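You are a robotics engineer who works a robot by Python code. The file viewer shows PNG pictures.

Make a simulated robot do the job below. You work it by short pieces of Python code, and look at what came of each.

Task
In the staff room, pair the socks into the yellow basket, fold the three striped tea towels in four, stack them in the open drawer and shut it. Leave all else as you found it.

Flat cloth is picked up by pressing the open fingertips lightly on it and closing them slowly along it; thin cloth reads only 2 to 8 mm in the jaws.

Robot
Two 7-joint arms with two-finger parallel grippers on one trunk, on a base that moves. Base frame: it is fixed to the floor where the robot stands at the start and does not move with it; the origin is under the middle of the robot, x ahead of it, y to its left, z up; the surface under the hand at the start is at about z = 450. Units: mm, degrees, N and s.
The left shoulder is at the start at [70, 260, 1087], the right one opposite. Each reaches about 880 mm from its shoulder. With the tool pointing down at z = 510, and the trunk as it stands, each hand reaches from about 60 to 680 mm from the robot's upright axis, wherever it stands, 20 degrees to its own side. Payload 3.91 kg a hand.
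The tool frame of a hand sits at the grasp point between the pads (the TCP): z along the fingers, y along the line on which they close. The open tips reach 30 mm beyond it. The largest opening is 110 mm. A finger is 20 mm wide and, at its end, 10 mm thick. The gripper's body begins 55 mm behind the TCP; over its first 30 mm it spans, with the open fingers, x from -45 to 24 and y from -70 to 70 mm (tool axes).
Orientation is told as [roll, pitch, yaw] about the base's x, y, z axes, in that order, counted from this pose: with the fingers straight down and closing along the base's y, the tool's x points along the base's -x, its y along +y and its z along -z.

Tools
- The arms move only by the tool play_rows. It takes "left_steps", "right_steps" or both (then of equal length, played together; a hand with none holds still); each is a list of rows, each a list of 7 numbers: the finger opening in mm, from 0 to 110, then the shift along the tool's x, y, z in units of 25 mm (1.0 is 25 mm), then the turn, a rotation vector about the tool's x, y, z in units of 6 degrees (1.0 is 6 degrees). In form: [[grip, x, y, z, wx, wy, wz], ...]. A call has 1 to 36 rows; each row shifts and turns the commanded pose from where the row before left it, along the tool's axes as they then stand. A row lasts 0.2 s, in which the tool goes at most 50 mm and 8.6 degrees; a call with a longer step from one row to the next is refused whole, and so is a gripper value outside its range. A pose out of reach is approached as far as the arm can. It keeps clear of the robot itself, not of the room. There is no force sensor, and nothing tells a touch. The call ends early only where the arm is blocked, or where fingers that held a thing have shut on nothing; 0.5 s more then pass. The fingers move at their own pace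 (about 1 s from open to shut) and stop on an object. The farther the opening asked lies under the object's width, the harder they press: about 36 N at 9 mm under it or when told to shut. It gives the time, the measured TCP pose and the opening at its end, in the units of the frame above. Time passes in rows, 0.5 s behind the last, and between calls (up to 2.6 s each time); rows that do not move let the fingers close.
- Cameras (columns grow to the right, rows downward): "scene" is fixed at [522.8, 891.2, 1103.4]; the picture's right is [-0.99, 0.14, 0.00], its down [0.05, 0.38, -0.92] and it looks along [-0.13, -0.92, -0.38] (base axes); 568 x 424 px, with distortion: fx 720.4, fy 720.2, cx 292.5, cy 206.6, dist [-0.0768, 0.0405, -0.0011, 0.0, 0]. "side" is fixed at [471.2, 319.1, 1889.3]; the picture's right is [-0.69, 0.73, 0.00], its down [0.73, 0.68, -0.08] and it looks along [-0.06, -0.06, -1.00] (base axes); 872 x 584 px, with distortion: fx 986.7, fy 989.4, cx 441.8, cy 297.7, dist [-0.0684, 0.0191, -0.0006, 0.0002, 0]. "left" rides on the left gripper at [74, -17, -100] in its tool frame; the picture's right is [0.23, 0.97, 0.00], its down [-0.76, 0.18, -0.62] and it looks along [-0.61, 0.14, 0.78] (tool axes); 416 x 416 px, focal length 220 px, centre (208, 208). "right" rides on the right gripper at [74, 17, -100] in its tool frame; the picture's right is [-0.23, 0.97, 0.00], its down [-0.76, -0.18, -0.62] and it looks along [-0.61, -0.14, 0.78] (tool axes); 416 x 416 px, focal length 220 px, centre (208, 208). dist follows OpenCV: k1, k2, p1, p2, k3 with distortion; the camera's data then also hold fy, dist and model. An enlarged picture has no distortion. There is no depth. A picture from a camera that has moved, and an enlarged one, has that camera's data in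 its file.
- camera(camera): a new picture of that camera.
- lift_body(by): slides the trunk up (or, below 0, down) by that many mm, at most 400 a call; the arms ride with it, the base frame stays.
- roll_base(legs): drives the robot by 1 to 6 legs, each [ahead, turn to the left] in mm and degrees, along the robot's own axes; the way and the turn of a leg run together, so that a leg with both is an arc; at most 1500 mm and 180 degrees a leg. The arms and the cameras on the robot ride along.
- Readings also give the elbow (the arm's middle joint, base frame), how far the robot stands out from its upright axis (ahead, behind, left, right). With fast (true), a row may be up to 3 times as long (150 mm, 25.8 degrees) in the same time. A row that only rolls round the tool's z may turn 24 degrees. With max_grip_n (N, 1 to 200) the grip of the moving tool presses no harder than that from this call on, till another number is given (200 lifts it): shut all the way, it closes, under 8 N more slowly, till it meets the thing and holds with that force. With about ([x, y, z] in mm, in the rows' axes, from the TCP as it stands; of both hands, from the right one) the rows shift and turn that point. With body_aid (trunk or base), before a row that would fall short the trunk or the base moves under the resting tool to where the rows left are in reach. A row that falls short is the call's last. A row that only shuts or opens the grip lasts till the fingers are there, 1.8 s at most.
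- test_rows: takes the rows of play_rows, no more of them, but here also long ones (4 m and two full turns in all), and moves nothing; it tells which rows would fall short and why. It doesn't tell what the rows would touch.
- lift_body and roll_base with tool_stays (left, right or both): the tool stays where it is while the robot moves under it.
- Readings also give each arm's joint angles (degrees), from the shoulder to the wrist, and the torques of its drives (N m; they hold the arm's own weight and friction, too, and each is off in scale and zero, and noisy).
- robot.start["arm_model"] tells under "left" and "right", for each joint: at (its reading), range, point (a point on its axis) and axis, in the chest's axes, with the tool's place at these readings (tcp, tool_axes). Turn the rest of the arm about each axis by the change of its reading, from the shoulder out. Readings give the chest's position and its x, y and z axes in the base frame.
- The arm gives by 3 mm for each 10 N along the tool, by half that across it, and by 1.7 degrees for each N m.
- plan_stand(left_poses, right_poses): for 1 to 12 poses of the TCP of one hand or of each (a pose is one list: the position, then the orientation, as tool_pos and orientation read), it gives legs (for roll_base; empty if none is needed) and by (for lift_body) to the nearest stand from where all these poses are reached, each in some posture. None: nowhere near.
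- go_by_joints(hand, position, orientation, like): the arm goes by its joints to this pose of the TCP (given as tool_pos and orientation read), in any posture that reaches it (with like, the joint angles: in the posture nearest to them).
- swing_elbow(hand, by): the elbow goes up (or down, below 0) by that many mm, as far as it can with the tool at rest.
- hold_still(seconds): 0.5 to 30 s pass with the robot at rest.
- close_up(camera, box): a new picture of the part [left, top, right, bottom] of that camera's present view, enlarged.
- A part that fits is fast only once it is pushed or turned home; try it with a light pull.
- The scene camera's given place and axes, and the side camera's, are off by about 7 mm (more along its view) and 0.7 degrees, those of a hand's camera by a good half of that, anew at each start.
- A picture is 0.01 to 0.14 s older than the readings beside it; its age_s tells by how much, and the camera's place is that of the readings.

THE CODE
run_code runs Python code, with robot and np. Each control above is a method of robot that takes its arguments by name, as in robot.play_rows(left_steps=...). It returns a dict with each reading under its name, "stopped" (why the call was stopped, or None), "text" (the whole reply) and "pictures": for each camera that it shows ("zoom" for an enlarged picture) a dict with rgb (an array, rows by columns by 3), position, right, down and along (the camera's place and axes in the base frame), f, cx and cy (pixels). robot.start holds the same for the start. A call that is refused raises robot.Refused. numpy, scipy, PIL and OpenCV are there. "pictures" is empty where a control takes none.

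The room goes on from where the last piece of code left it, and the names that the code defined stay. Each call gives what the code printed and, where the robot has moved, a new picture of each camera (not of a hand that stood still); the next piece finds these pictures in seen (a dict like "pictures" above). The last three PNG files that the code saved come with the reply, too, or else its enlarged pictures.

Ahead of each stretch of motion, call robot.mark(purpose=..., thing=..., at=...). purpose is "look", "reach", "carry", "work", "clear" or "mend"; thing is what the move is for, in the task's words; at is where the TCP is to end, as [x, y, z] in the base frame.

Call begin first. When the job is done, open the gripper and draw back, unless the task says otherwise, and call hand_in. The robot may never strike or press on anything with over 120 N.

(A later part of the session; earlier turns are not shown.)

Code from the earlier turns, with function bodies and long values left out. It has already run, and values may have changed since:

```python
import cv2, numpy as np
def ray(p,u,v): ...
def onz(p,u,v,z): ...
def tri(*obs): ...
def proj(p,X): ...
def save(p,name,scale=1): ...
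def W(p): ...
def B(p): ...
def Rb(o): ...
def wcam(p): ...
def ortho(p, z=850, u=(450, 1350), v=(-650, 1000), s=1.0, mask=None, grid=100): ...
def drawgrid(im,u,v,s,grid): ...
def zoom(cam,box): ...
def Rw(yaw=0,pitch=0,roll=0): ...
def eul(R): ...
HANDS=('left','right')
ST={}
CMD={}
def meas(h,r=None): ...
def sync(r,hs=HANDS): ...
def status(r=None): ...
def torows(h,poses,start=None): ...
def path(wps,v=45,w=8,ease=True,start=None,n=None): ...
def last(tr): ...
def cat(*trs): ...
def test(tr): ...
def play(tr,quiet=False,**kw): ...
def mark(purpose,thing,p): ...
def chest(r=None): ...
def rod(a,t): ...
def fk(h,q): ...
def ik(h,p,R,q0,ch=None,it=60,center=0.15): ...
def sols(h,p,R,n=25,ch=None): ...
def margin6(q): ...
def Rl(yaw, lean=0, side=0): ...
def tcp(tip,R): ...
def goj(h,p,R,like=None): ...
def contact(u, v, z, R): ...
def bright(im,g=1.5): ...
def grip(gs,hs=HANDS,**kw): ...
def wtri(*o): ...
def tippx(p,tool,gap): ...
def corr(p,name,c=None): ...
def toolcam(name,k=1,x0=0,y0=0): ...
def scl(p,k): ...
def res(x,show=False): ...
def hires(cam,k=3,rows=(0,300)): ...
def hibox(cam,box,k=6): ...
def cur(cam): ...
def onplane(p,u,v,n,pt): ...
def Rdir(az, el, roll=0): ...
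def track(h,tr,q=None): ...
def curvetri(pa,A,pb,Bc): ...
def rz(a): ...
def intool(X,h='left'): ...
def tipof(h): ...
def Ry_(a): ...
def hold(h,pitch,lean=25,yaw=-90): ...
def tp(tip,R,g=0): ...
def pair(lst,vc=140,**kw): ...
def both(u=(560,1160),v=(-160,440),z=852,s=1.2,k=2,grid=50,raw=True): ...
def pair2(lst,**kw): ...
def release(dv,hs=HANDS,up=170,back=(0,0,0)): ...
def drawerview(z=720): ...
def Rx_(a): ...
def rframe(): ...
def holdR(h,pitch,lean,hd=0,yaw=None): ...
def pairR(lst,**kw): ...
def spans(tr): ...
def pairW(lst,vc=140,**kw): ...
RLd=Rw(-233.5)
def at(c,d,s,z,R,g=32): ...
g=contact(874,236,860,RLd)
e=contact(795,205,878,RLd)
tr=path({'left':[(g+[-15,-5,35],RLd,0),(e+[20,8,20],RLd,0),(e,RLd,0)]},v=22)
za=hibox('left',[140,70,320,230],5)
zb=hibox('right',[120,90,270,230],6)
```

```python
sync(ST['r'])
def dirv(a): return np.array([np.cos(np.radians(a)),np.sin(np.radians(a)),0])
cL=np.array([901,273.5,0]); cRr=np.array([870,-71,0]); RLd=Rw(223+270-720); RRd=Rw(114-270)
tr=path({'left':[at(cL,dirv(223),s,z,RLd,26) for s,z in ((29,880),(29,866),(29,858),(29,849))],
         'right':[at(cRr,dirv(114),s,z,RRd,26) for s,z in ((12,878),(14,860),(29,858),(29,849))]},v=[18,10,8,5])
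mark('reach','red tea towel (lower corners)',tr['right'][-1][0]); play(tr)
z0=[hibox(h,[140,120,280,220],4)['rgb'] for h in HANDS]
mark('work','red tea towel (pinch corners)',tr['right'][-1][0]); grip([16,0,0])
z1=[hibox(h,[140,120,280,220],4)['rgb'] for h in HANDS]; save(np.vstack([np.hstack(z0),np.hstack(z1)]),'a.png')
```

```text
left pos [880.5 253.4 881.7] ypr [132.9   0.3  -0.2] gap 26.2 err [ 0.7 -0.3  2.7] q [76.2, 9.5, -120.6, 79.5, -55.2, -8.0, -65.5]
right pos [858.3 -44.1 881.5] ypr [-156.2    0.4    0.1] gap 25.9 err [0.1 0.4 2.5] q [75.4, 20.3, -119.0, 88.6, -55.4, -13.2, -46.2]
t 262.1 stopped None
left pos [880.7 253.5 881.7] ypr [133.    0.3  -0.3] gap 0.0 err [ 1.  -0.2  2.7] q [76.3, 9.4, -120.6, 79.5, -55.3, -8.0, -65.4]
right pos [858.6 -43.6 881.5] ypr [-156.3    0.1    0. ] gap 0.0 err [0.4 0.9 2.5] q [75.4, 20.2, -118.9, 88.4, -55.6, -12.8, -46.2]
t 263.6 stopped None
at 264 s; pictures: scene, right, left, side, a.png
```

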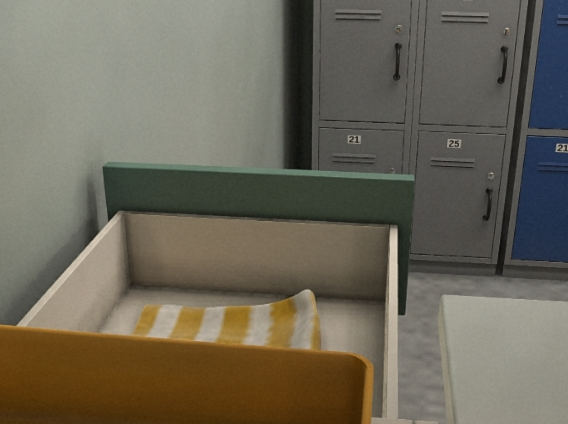

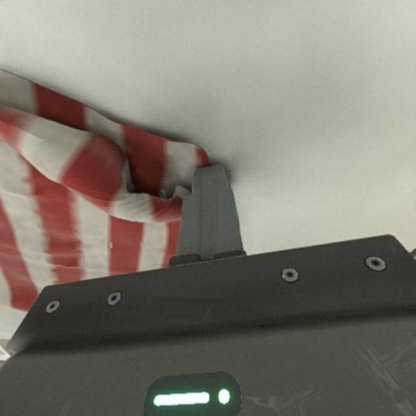

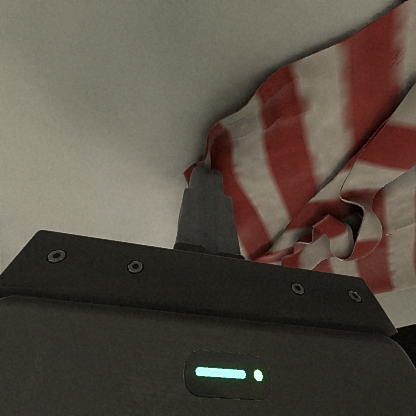

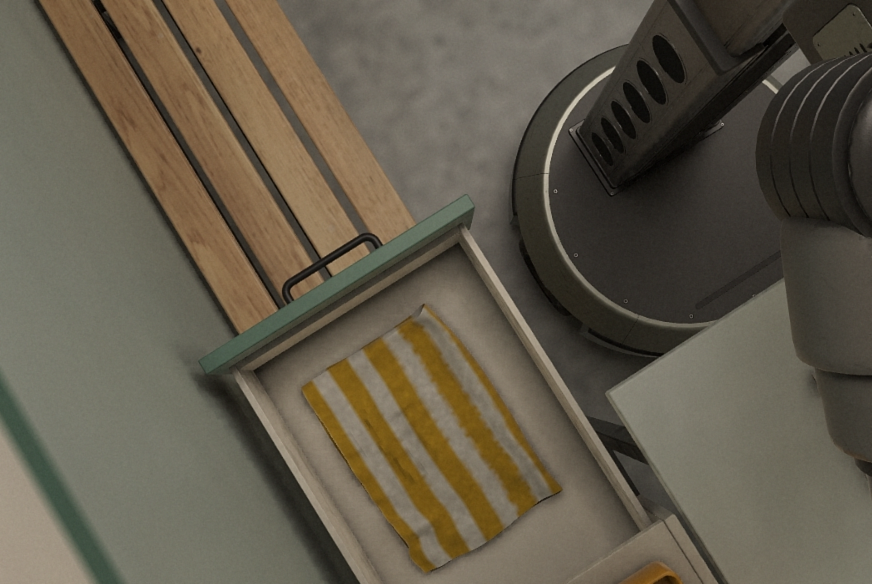

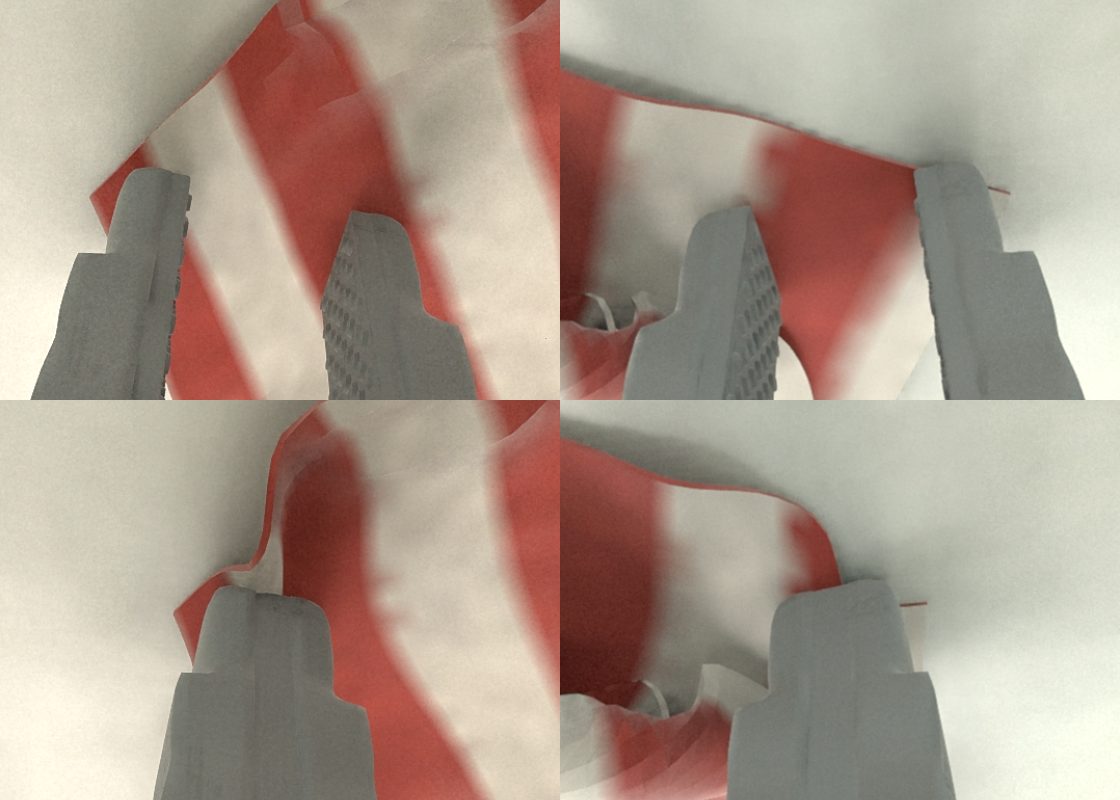

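```python
mark('mend','red tea towel (pinch corners)',CMD['right'][0]+[0,0,16])
play(path({h:[(CMD[h][0]+[0,0,16],None,0)] for h in HANDS},v=8))
zz=[hibox(h,[130,100,290,230],4) for h in HANDS]; save(np.hstack([z['rgb'] for z in zz]),'a.png')
save(np.hstack([ortho(zz[0],z=853,u=(820,930),v=(200,320),s=5,grid=20),ortho(zz[1],z=853,u=(800,910),v=(-90,30),s=5,grid=20)]),'b.png')
```

```text
left pos [880.8 254.2 895.2] ypr [133.    0.2  -0.1] gap 0.0 err [1.  0.5 0.2] q [77.7, 10.2, -119.8, 82.0, -56.6, -8.0, -64.1]
right pos [858.3 -44.1 895.3] ypr [-156.2    0.     0. ] gap 0.0 err [0.1 0.4 0.3] q [76.9, 20.9, -118.2, 90.9, -57.1, -12.7, -44.7]
t 264.6 stopped None
at 265 s; pictures: scene, right, left, side, a.png, b.png
```

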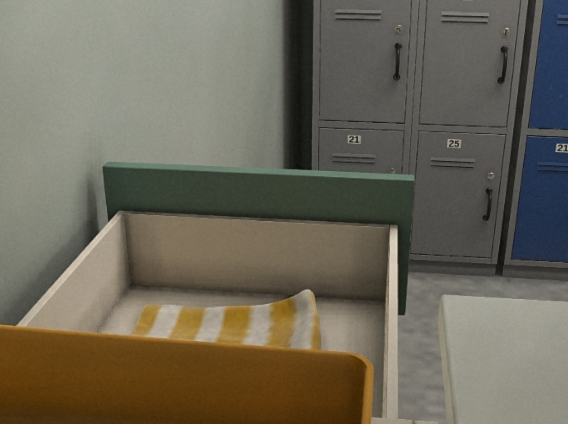

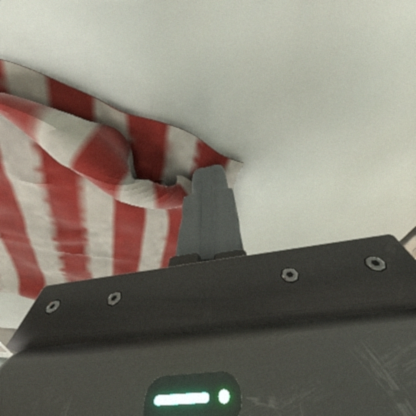

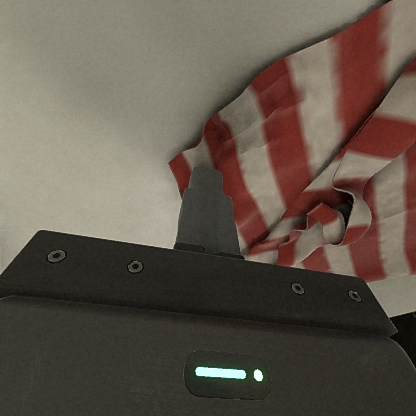

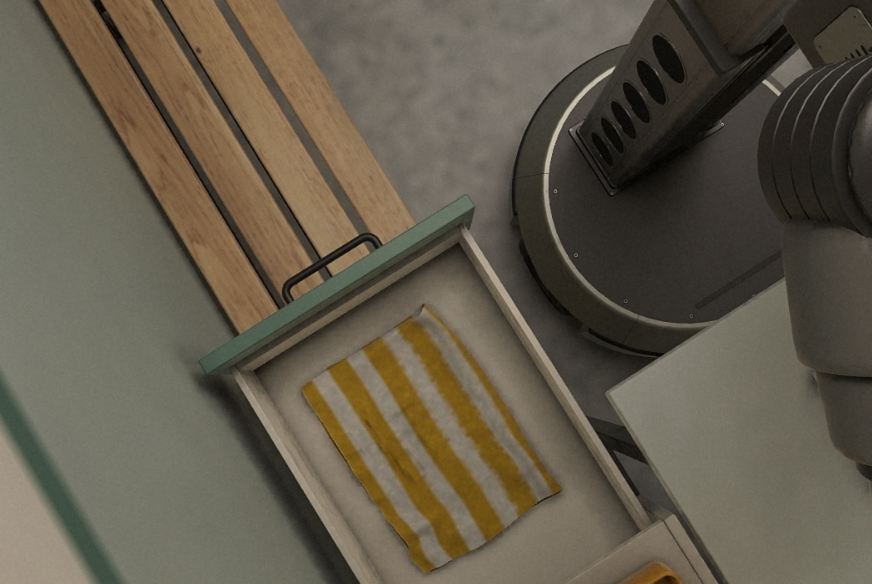

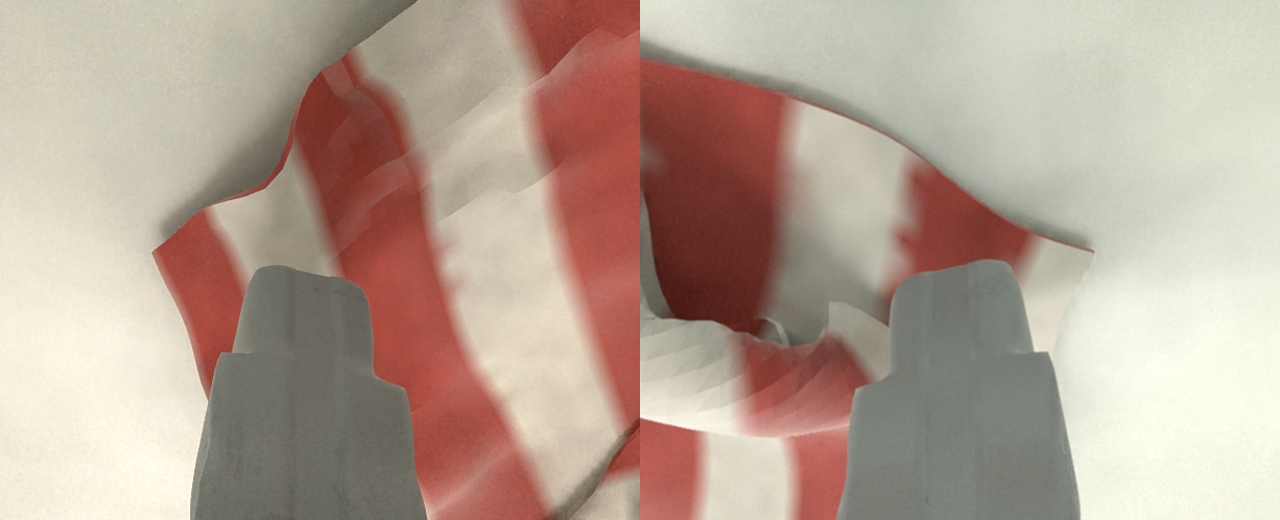

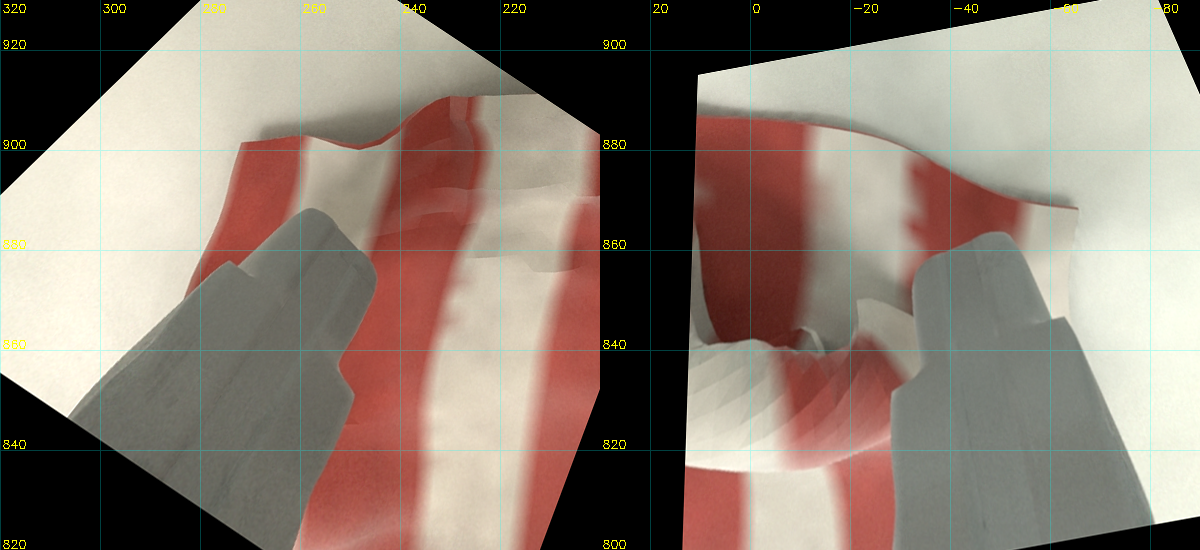

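```python
import inspect
status()
both(u=(560,1160),v=(-200,720),s=1.2)
```

```text
left pos [880.8 254.2 895.2] ypr [133.    0.2  -0.1] gap 0.0 err [1.  0.5 0.2] q [77.7, 10.2, -119.8, 82.0, -56.6, -8.0, -64.1]
right pos [858.3 -44.1 895.3] ypr [-156.2    0.     0. ] gap 0.0 err [0.1 0.4 0.3] q [76.9, 20.9, -118.2, 90.9, -57.1, -12.7, -44.7]
t 264.6 stopped None
at 265 s; pictures: a.png
```

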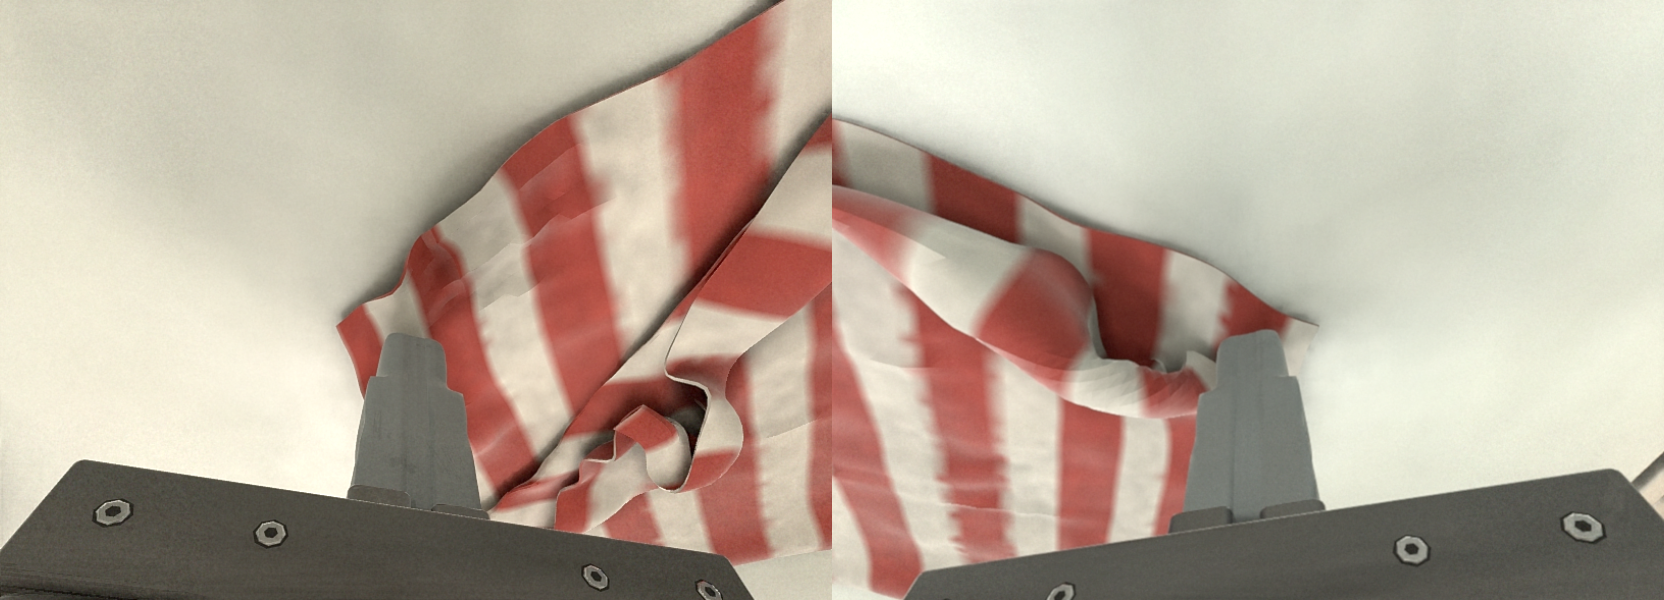

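```python
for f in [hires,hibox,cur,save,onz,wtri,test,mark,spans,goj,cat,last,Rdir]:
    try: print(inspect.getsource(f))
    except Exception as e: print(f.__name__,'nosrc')
a=hires('left',3); b=hires('right',3)
save(np.hstack([ortho(a,z=852,u=(760,960),v=(150,350),s=4,grid=20),ortho(b,z=852,u=(760,960),v=(-120,80),s=4,grid=20)]),'b.png')
s=hires('side',2); save(ortho(s,z=852,u=(560,1160),v=(-200,720),s=1.4,grid=50),'c.png')
sc=hires('scene',3); save(sc['rgb'],'d.png')
```

```text
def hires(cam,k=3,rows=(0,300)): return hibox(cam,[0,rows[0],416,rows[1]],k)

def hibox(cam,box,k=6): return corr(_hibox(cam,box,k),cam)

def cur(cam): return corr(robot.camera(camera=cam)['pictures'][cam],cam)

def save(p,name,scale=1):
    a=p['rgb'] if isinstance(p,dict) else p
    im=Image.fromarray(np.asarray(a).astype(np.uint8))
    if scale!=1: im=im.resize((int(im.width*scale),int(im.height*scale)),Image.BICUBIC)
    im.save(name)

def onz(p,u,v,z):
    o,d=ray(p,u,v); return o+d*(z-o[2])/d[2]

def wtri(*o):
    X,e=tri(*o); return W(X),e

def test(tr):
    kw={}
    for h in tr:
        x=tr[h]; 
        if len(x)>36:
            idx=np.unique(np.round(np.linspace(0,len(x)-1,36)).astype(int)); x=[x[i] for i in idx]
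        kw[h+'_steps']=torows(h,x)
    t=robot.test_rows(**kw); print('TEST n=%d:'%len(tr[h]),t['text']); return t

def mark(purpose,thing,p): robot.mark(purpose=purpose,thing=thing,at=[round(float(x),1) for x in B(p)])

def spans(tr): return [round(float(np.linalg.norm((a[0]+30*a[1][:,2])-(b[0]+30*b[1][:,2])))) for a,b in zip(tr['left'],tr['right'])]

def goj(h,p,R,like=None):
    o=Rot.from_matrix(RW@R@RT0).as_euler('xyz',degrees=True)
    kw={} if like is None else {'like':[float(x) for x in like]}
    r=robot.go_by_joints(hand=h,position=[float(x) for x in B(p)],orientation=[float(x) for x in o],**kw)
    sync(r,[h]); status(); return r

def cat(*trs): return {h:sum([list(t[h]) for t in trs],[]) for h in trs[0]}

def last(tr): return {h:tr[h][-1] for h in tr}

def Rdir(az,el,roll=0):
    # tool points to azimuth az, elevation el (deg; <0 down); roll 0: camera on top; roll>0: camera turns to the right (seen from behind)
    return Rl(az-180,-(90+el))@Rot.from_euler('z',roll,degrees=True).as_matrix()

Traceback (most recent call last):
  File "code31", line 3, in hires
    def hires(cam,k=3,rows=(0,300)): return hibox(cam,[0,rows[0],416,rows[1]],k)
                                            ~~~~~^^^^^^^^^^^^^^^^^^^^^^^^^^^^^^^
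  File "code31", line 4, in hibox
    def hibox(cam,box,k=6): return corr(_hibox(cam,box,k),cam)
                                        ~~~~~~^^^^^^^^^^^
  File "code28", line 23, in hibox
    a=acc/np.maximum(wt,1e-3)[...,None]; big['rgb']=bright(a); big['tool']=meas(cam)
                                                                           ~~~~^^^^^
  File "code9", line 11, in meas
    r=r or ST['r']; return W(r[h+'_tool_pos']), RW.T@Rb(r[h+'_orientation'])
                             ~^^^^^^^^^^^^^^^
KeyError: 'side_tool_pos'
at 265 s; pictures: b.png
```

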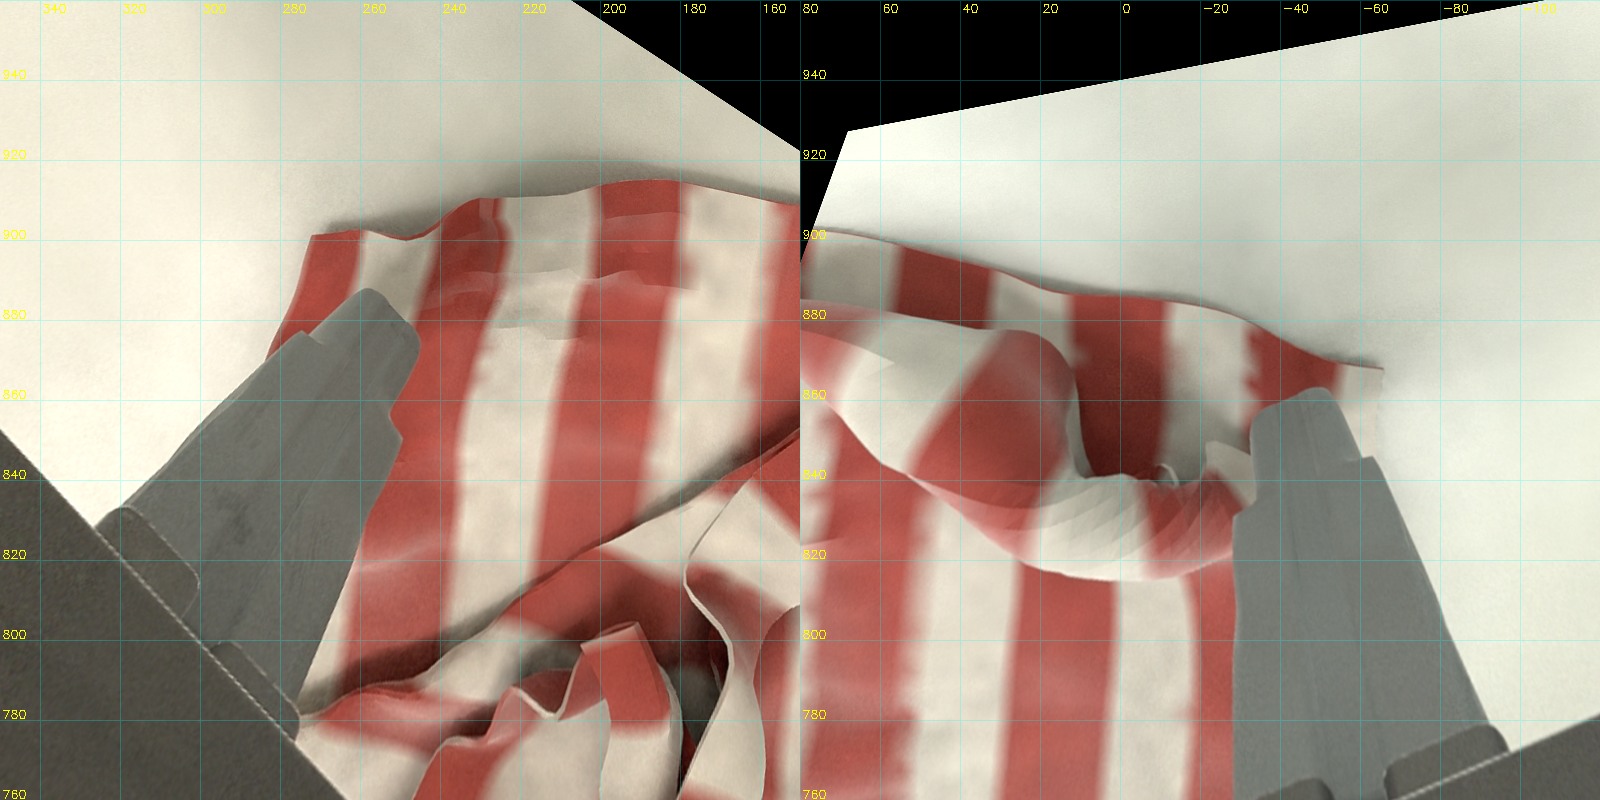

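```python
s=cur('side'); save(s['rgb'],'c.png',1.5)
sc=cur('scene'); save(sc['rgb'],'d.png',2)
```

```text
at 265 s; pictures: c.png, d.png
```

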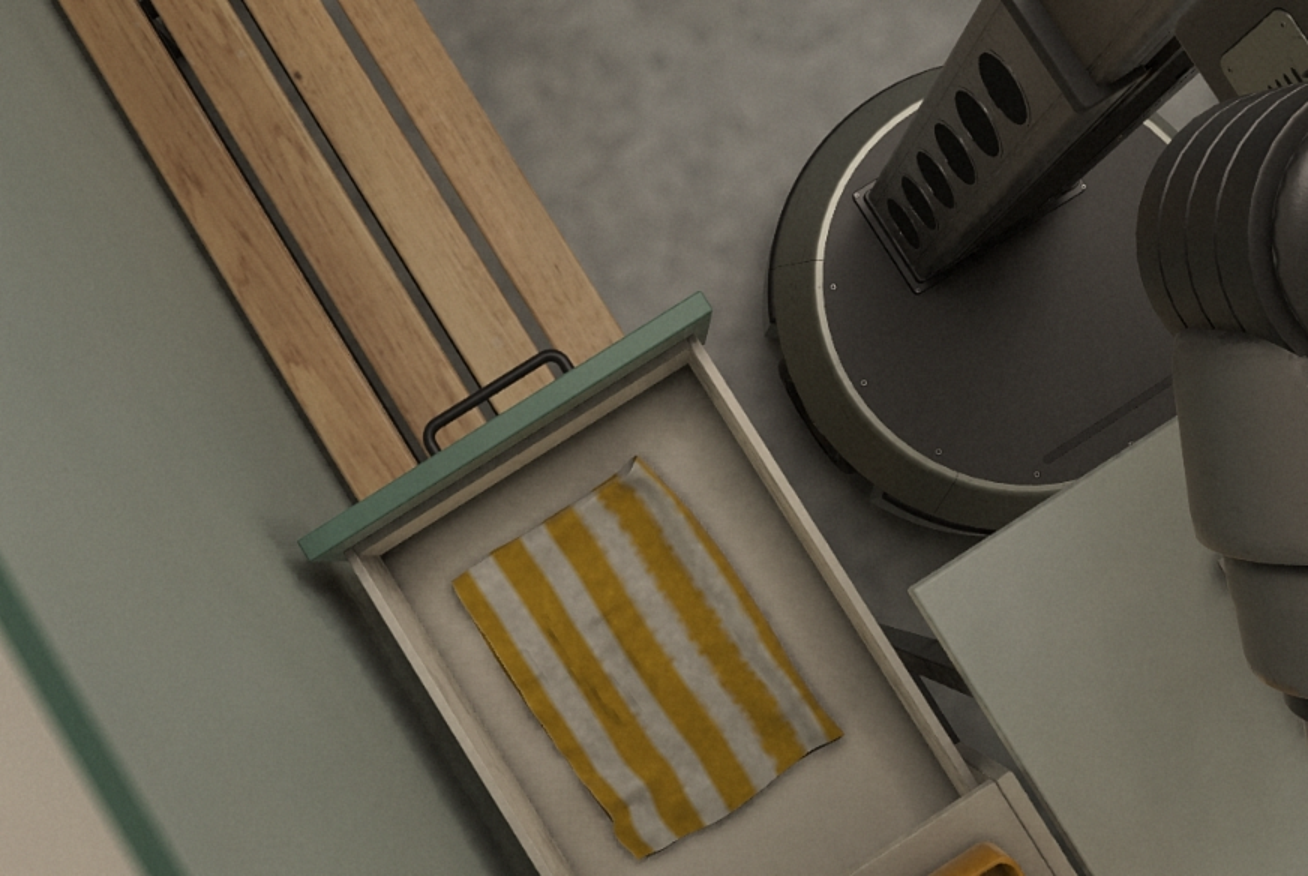

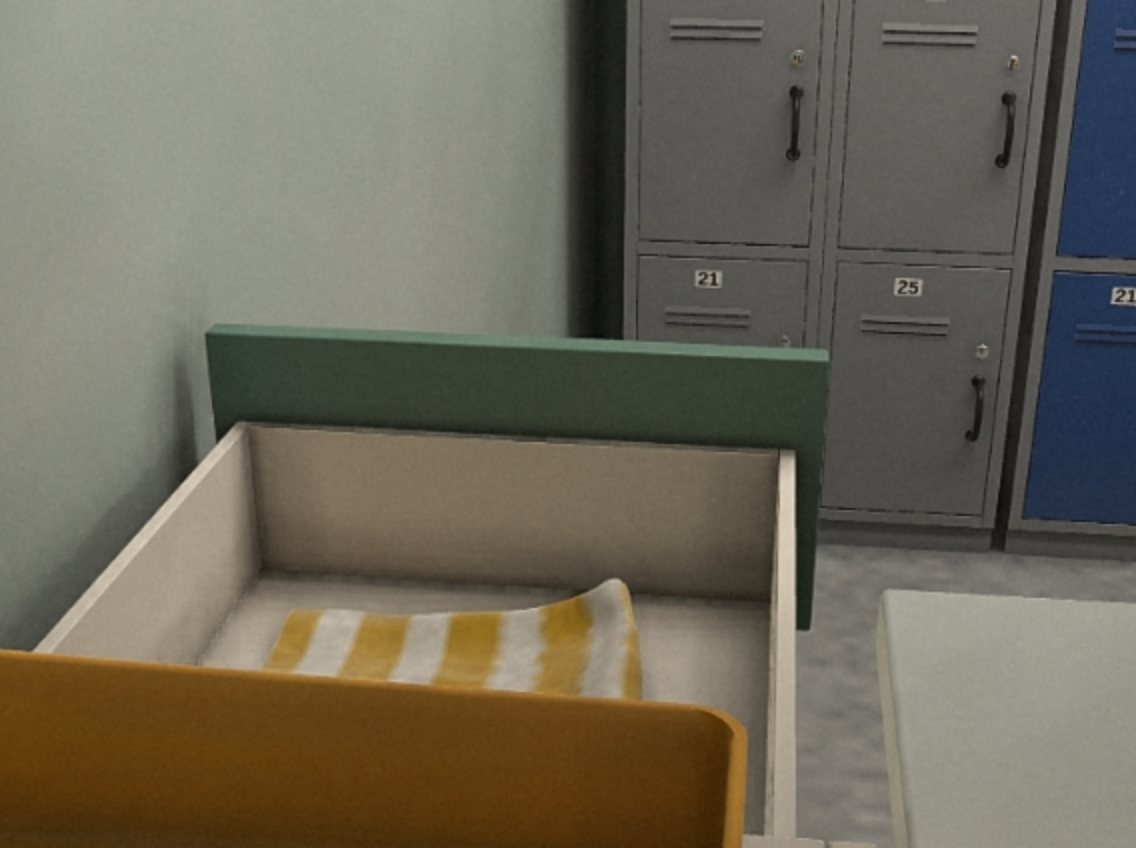

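```python
cL=np.array([901.5,272.]); cR=np.array([868.,-65.5]); dL=dirv(223)[:2]; dR=dirv(112)[:2]
RRd=Rw(-158)
mark('mend','red striped tea towel',at(cL,dL,37,849,RLd)[0])
tr={'left':[at(cL,dL,s,z,RLd,g) for s,z,g in ((31,865,24),(33,864,24),(35,862,24),(36,859,40),(37,857,40),(37,856,40),(37,856,40))],
    'right':[at(cR,dR,s,z,RRd,g) for s,z,g in ((26,865,24),(28,862,24),(29,857,24),(30,855.5,40),(34,855.5,40),(37,855.5,40),(37,855.5,40))]}
play(tr)
a=hires('left',3); b=hires('right',3)
save(np.hstack([a['rgb'],b['rgb']])[::1,::1],'a.png',0.75)
```

```text
left pos [874.7 246.9 886.8] ypr [133.    0.2  -0.1] gap 39.9 err [0.3 0.1 0.8] q [76.6, 9.2, -119.9, 81.3, -56.4, -8.7, -63.7]
right pos [854.8 -30.9 886.2] ypr [-158.2   -0.1    0. ] gap 40.2 err [0.7 0.3 0.7] q [75.4, 19.1, -117.7, 89.3, -57.3, -13.4, -42.3]
t 266.1 stopped None
at 266 s; pictures: scene, right, left, side, a.png
```

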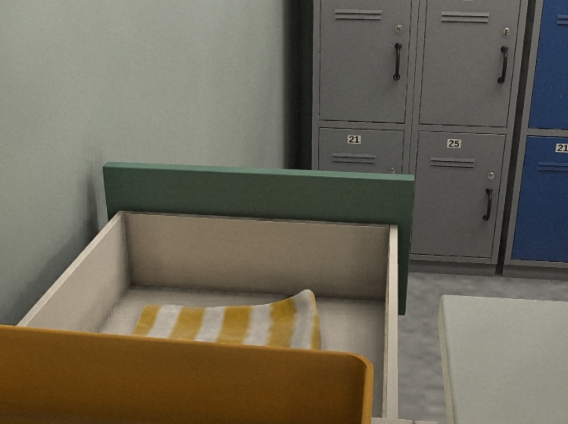

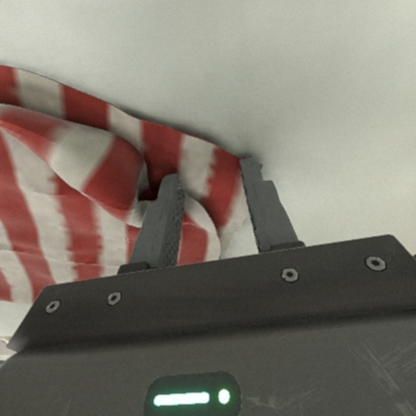

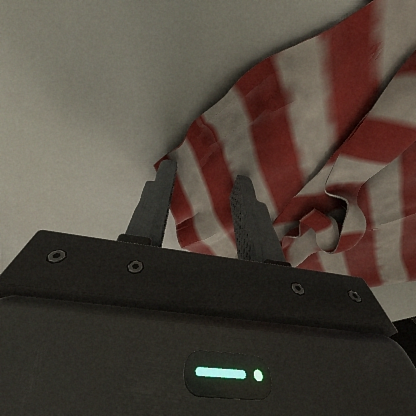

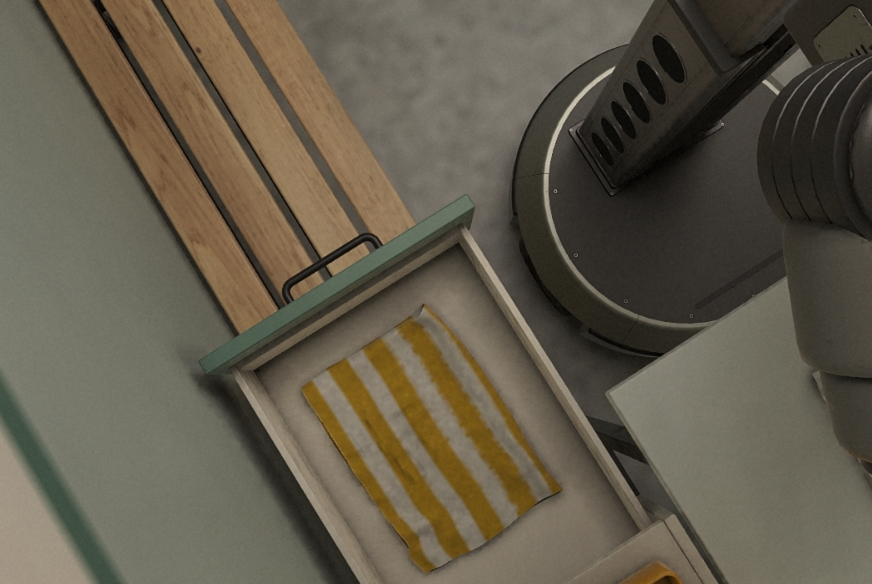

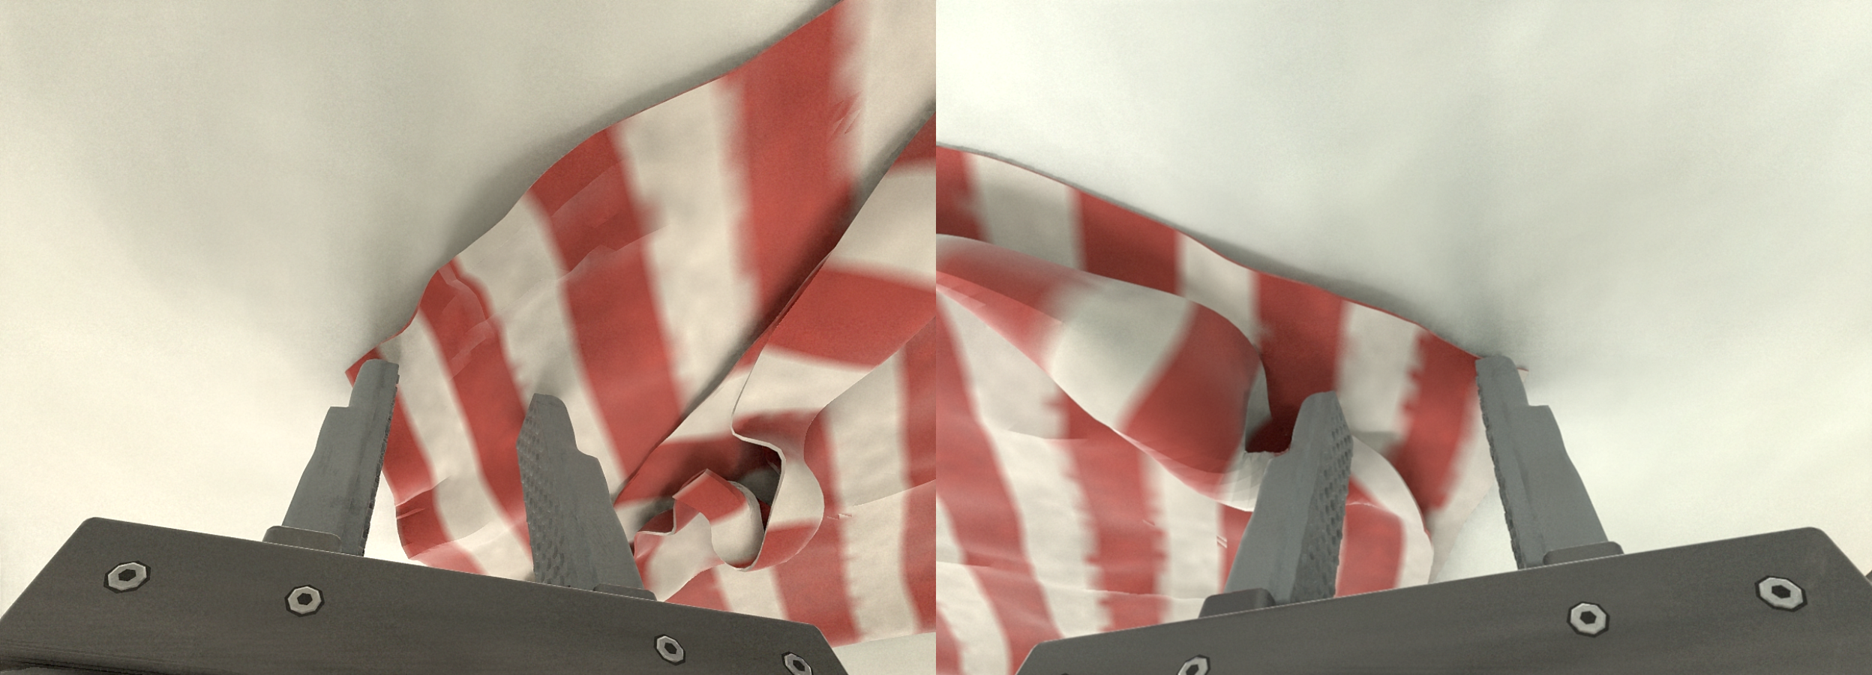

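```python
b2=hibox('right',[130,130,290,290],6); save(b2['rgb'],'a.png')
# project finger tip footprints
def drawtips(p,h,g,zc=None):
    im=np.ascontiguousarray(p['rgb']).astype(np.uint8).copy(); q=wcam(p)
    pos,R=meas(h)
    for sgn in (-1,1):
        pts=np.array([pos+R@np.array([x,sgn*y,30]) for x,y in ((-10,g/2),(10,g/2),(10,g/2+10),(-10,g/2+10))])
        if zc: pts[:,2]=zc
        uv,d=proj(q,pts); cv2.polylines(im,[np.round(uv).astype(np.int32)],True,(0,255,0),1)
    return im
save(drawtips(b2,'right',40,852),'a.png')
```

```text
at 266 s; pictures: a.png
```

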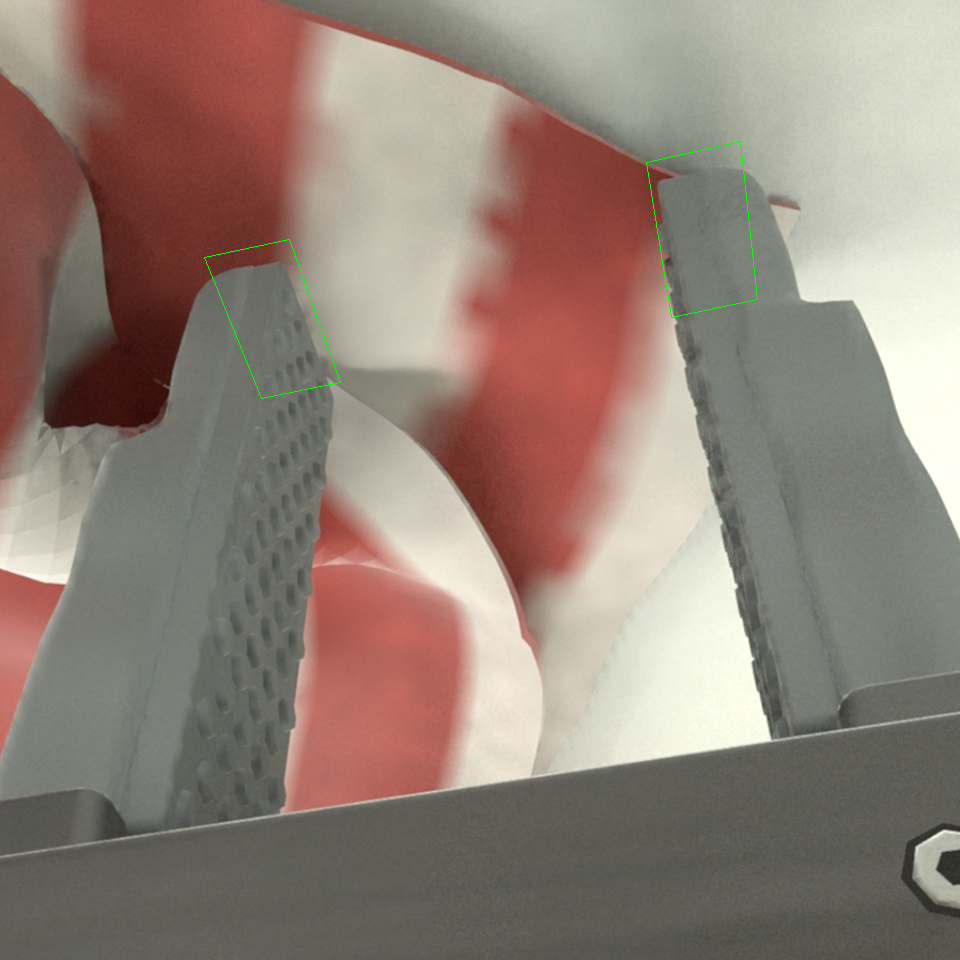

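```python
mark('mend','red striped tea towel',at(cL,dL,37,849,RLd)[0])
tr={'left':[at(cL,dL,37,z,RLd,g) for z,g in ((851.5,40),(848.7,40),(848.7,40),(848.7,28),(848.7,16),(848.7,0),(848.7,0))],
    'right':[at(cR,dR,37,z,RRd,g) for z,g in ((851.5,40),(848.7,40),(848.7,40),(848.7,28),(848.7,16),(848.7,0),(848.7,0))]}
play(tr)
a=hires('left',3); b=hires('right',3)
save(np.hstack([a['rgb'],b['rgb']])[::1,::1],'a.png',0.75)
```

```text
left pos [874.5 245.5 881.7] ypr [133.    0.4  -0.2] gap 2.1 err [ 0.  -1.3  3. ] q [75.9, 8.8, -120.1, 80.2, -55.8, -8.8, -64.3]
right pos [854.3 -29.3 882.1] ypr [-158.4    0.2   -0.4] gap 2.4 err [0.1 1.9 3.4] q [74.7, 19.1, -117.7, 88.6, -56.6, -13.4, -42.9]
t 269.3 stopped None
at 269 s; pictures: scene, right, left, side, a.png
```

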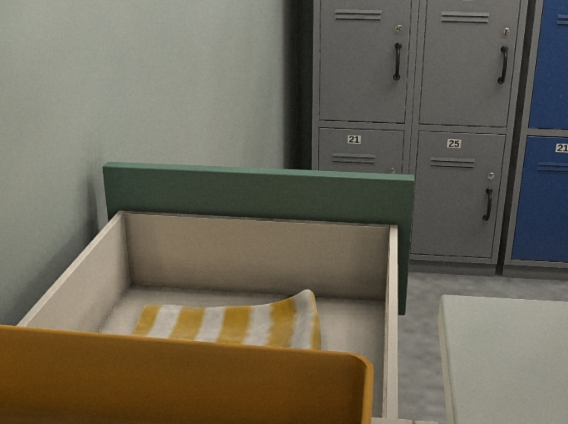

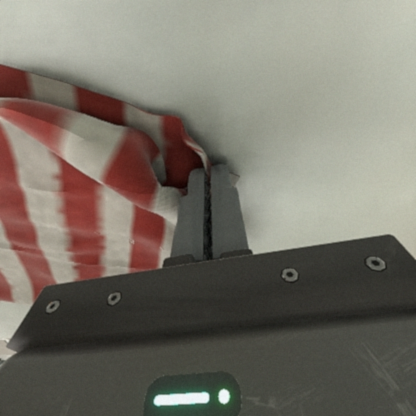

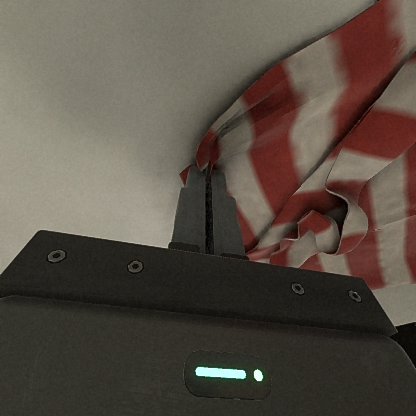

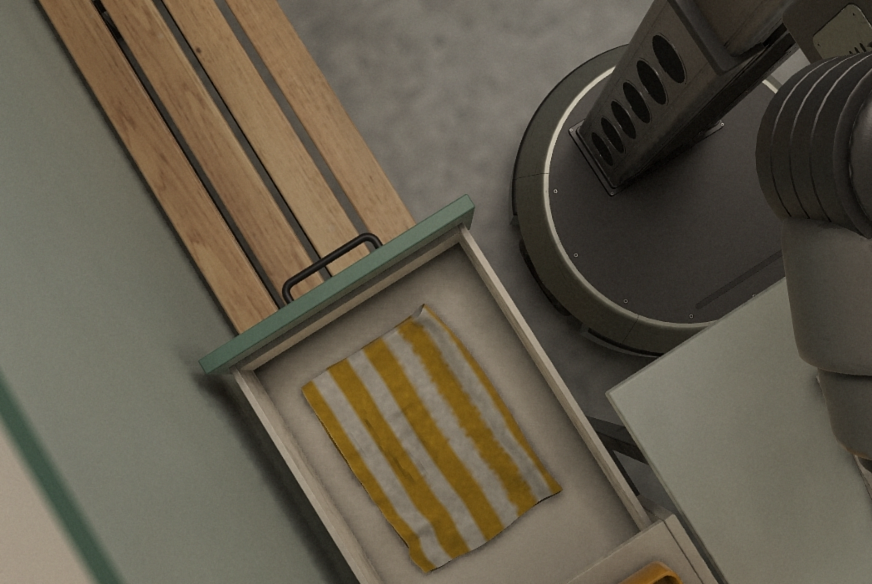

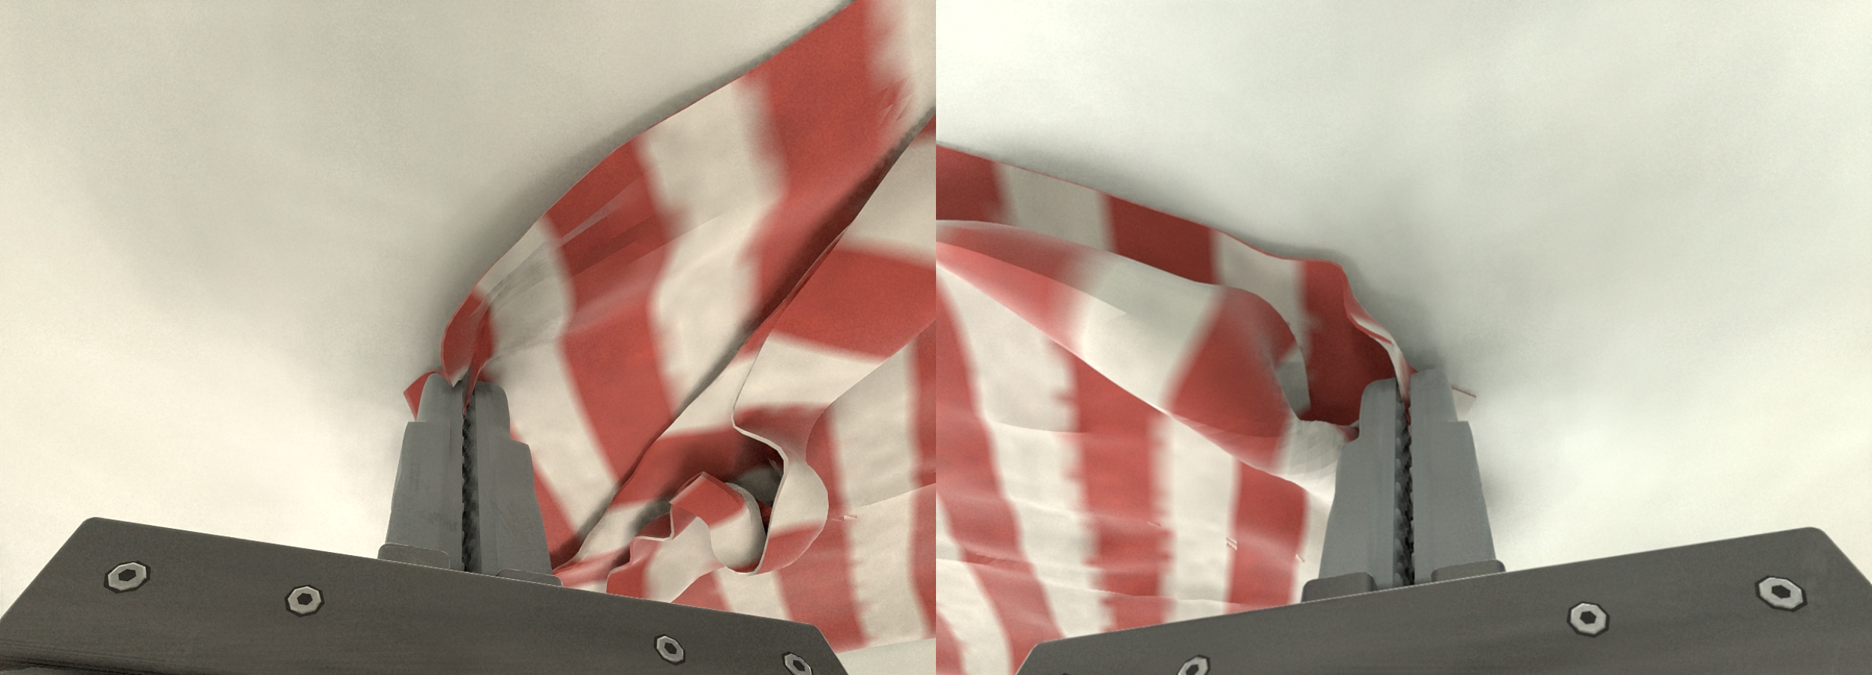

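```python
def pairY(lst,**kw):
    # rows: (U, Vc, z, halfspan, pitch, lean, yawL, yawR[, skew])
    L=[];R=[]
    for x in lst:
        u,vc,z,s,p,l,yl,yr=x[:8]; k=x[8] if len(x)>8 else 0
        L.append(tp([u+k,vc+s,z],holdR('left',p,l,yaw=yl))); R.append(tp([u-k,vc-s,z],holdR('right',p,l,yaw=yr)))
    return path({'left':L,'right':R},**kw)
lst=[(866,109,900,138,0,2,-227,-156,9),(880,118,1020,138,-10,10,-230,-148,5),(915,130,1200,138,-30,20,-235,-138,0),(970,140,1380,138,-62,25,-238,-132),(1000,142,1445,138,-74,25,-238,-132)]
tr=pairY(lst,v=[25,40,45,45,40]); t=test(tr); print(spans(tr))
lst2=[(975,142,1390,138,-64,25,-238,-132),(880,142,1340,138,-30,28,-244,-126),(795,142,1300,138,0,30,-250,-120),(760,142,1255,138,8,28,-250,-120)]
t2=test(cat(tr,pairY(lst2,start=last(tr))))
```

```text
TEST n=17: every row is in reach
[278, 277, 276, 275, 276, 276, 277, 277, 277, 276, 277, 277, 277, 277, 276, 276, 276]
TEST n=28: every row is in reach
at 269 s; pictures: scene, side
```

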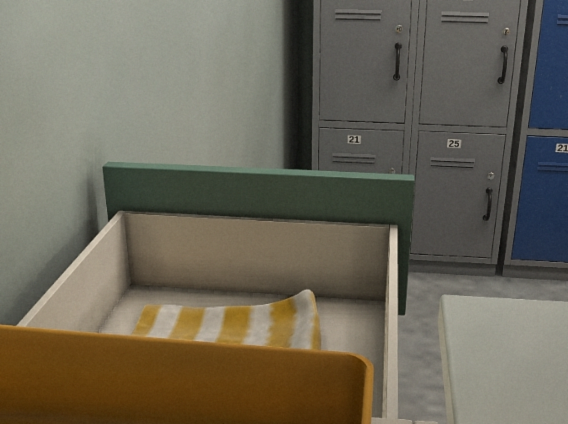

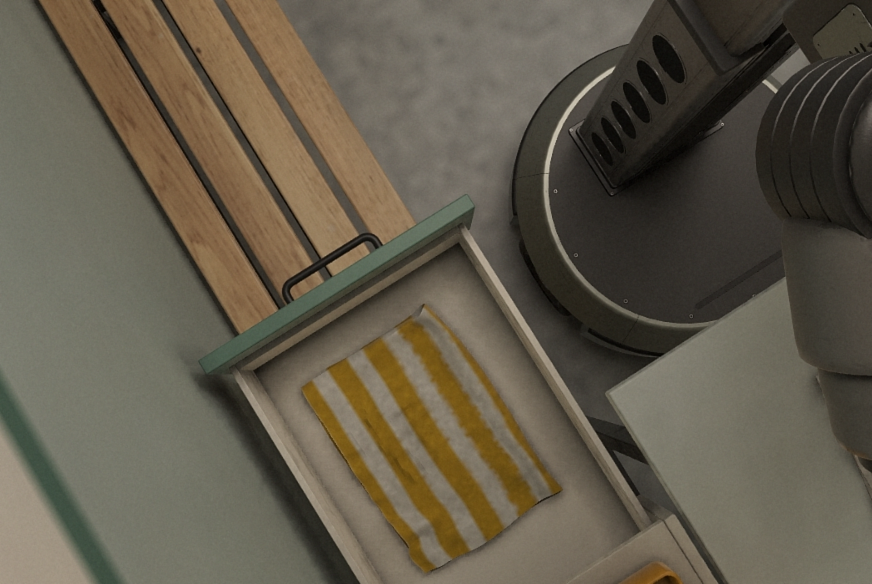

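```python
mark('work','red striped tea towel',tcp([880,256,1020],RLd))
tr=pairY(lst[:2],v=[25,40]); play(tr)
a=hires('left',2); b=hires('right',2)
save(np.hstack([a['rgb'],b['rgb']]),'a.png')
```

```text
left pos [ 878.5  261.  1050.2] ypr [128.8  14.1  -1.4] gap 2.1 err [-1.4 -0.2  1.1] q [93.4, 23.5, -113.0, 111.0, -57.6, -13.7, -56.6]
right pos [ 869.8  -25.2 1049.9] ypr [-147.7   13.6   -3.2] gap 2.4 err [-0.   0.1  0.8] q [92.0, 30.5, -111.0, 114.2, -59.3, -14.6, -42.7]
t 271.1 stopped None
at 272 s; pictures: scene, right, left, side, a.png
```

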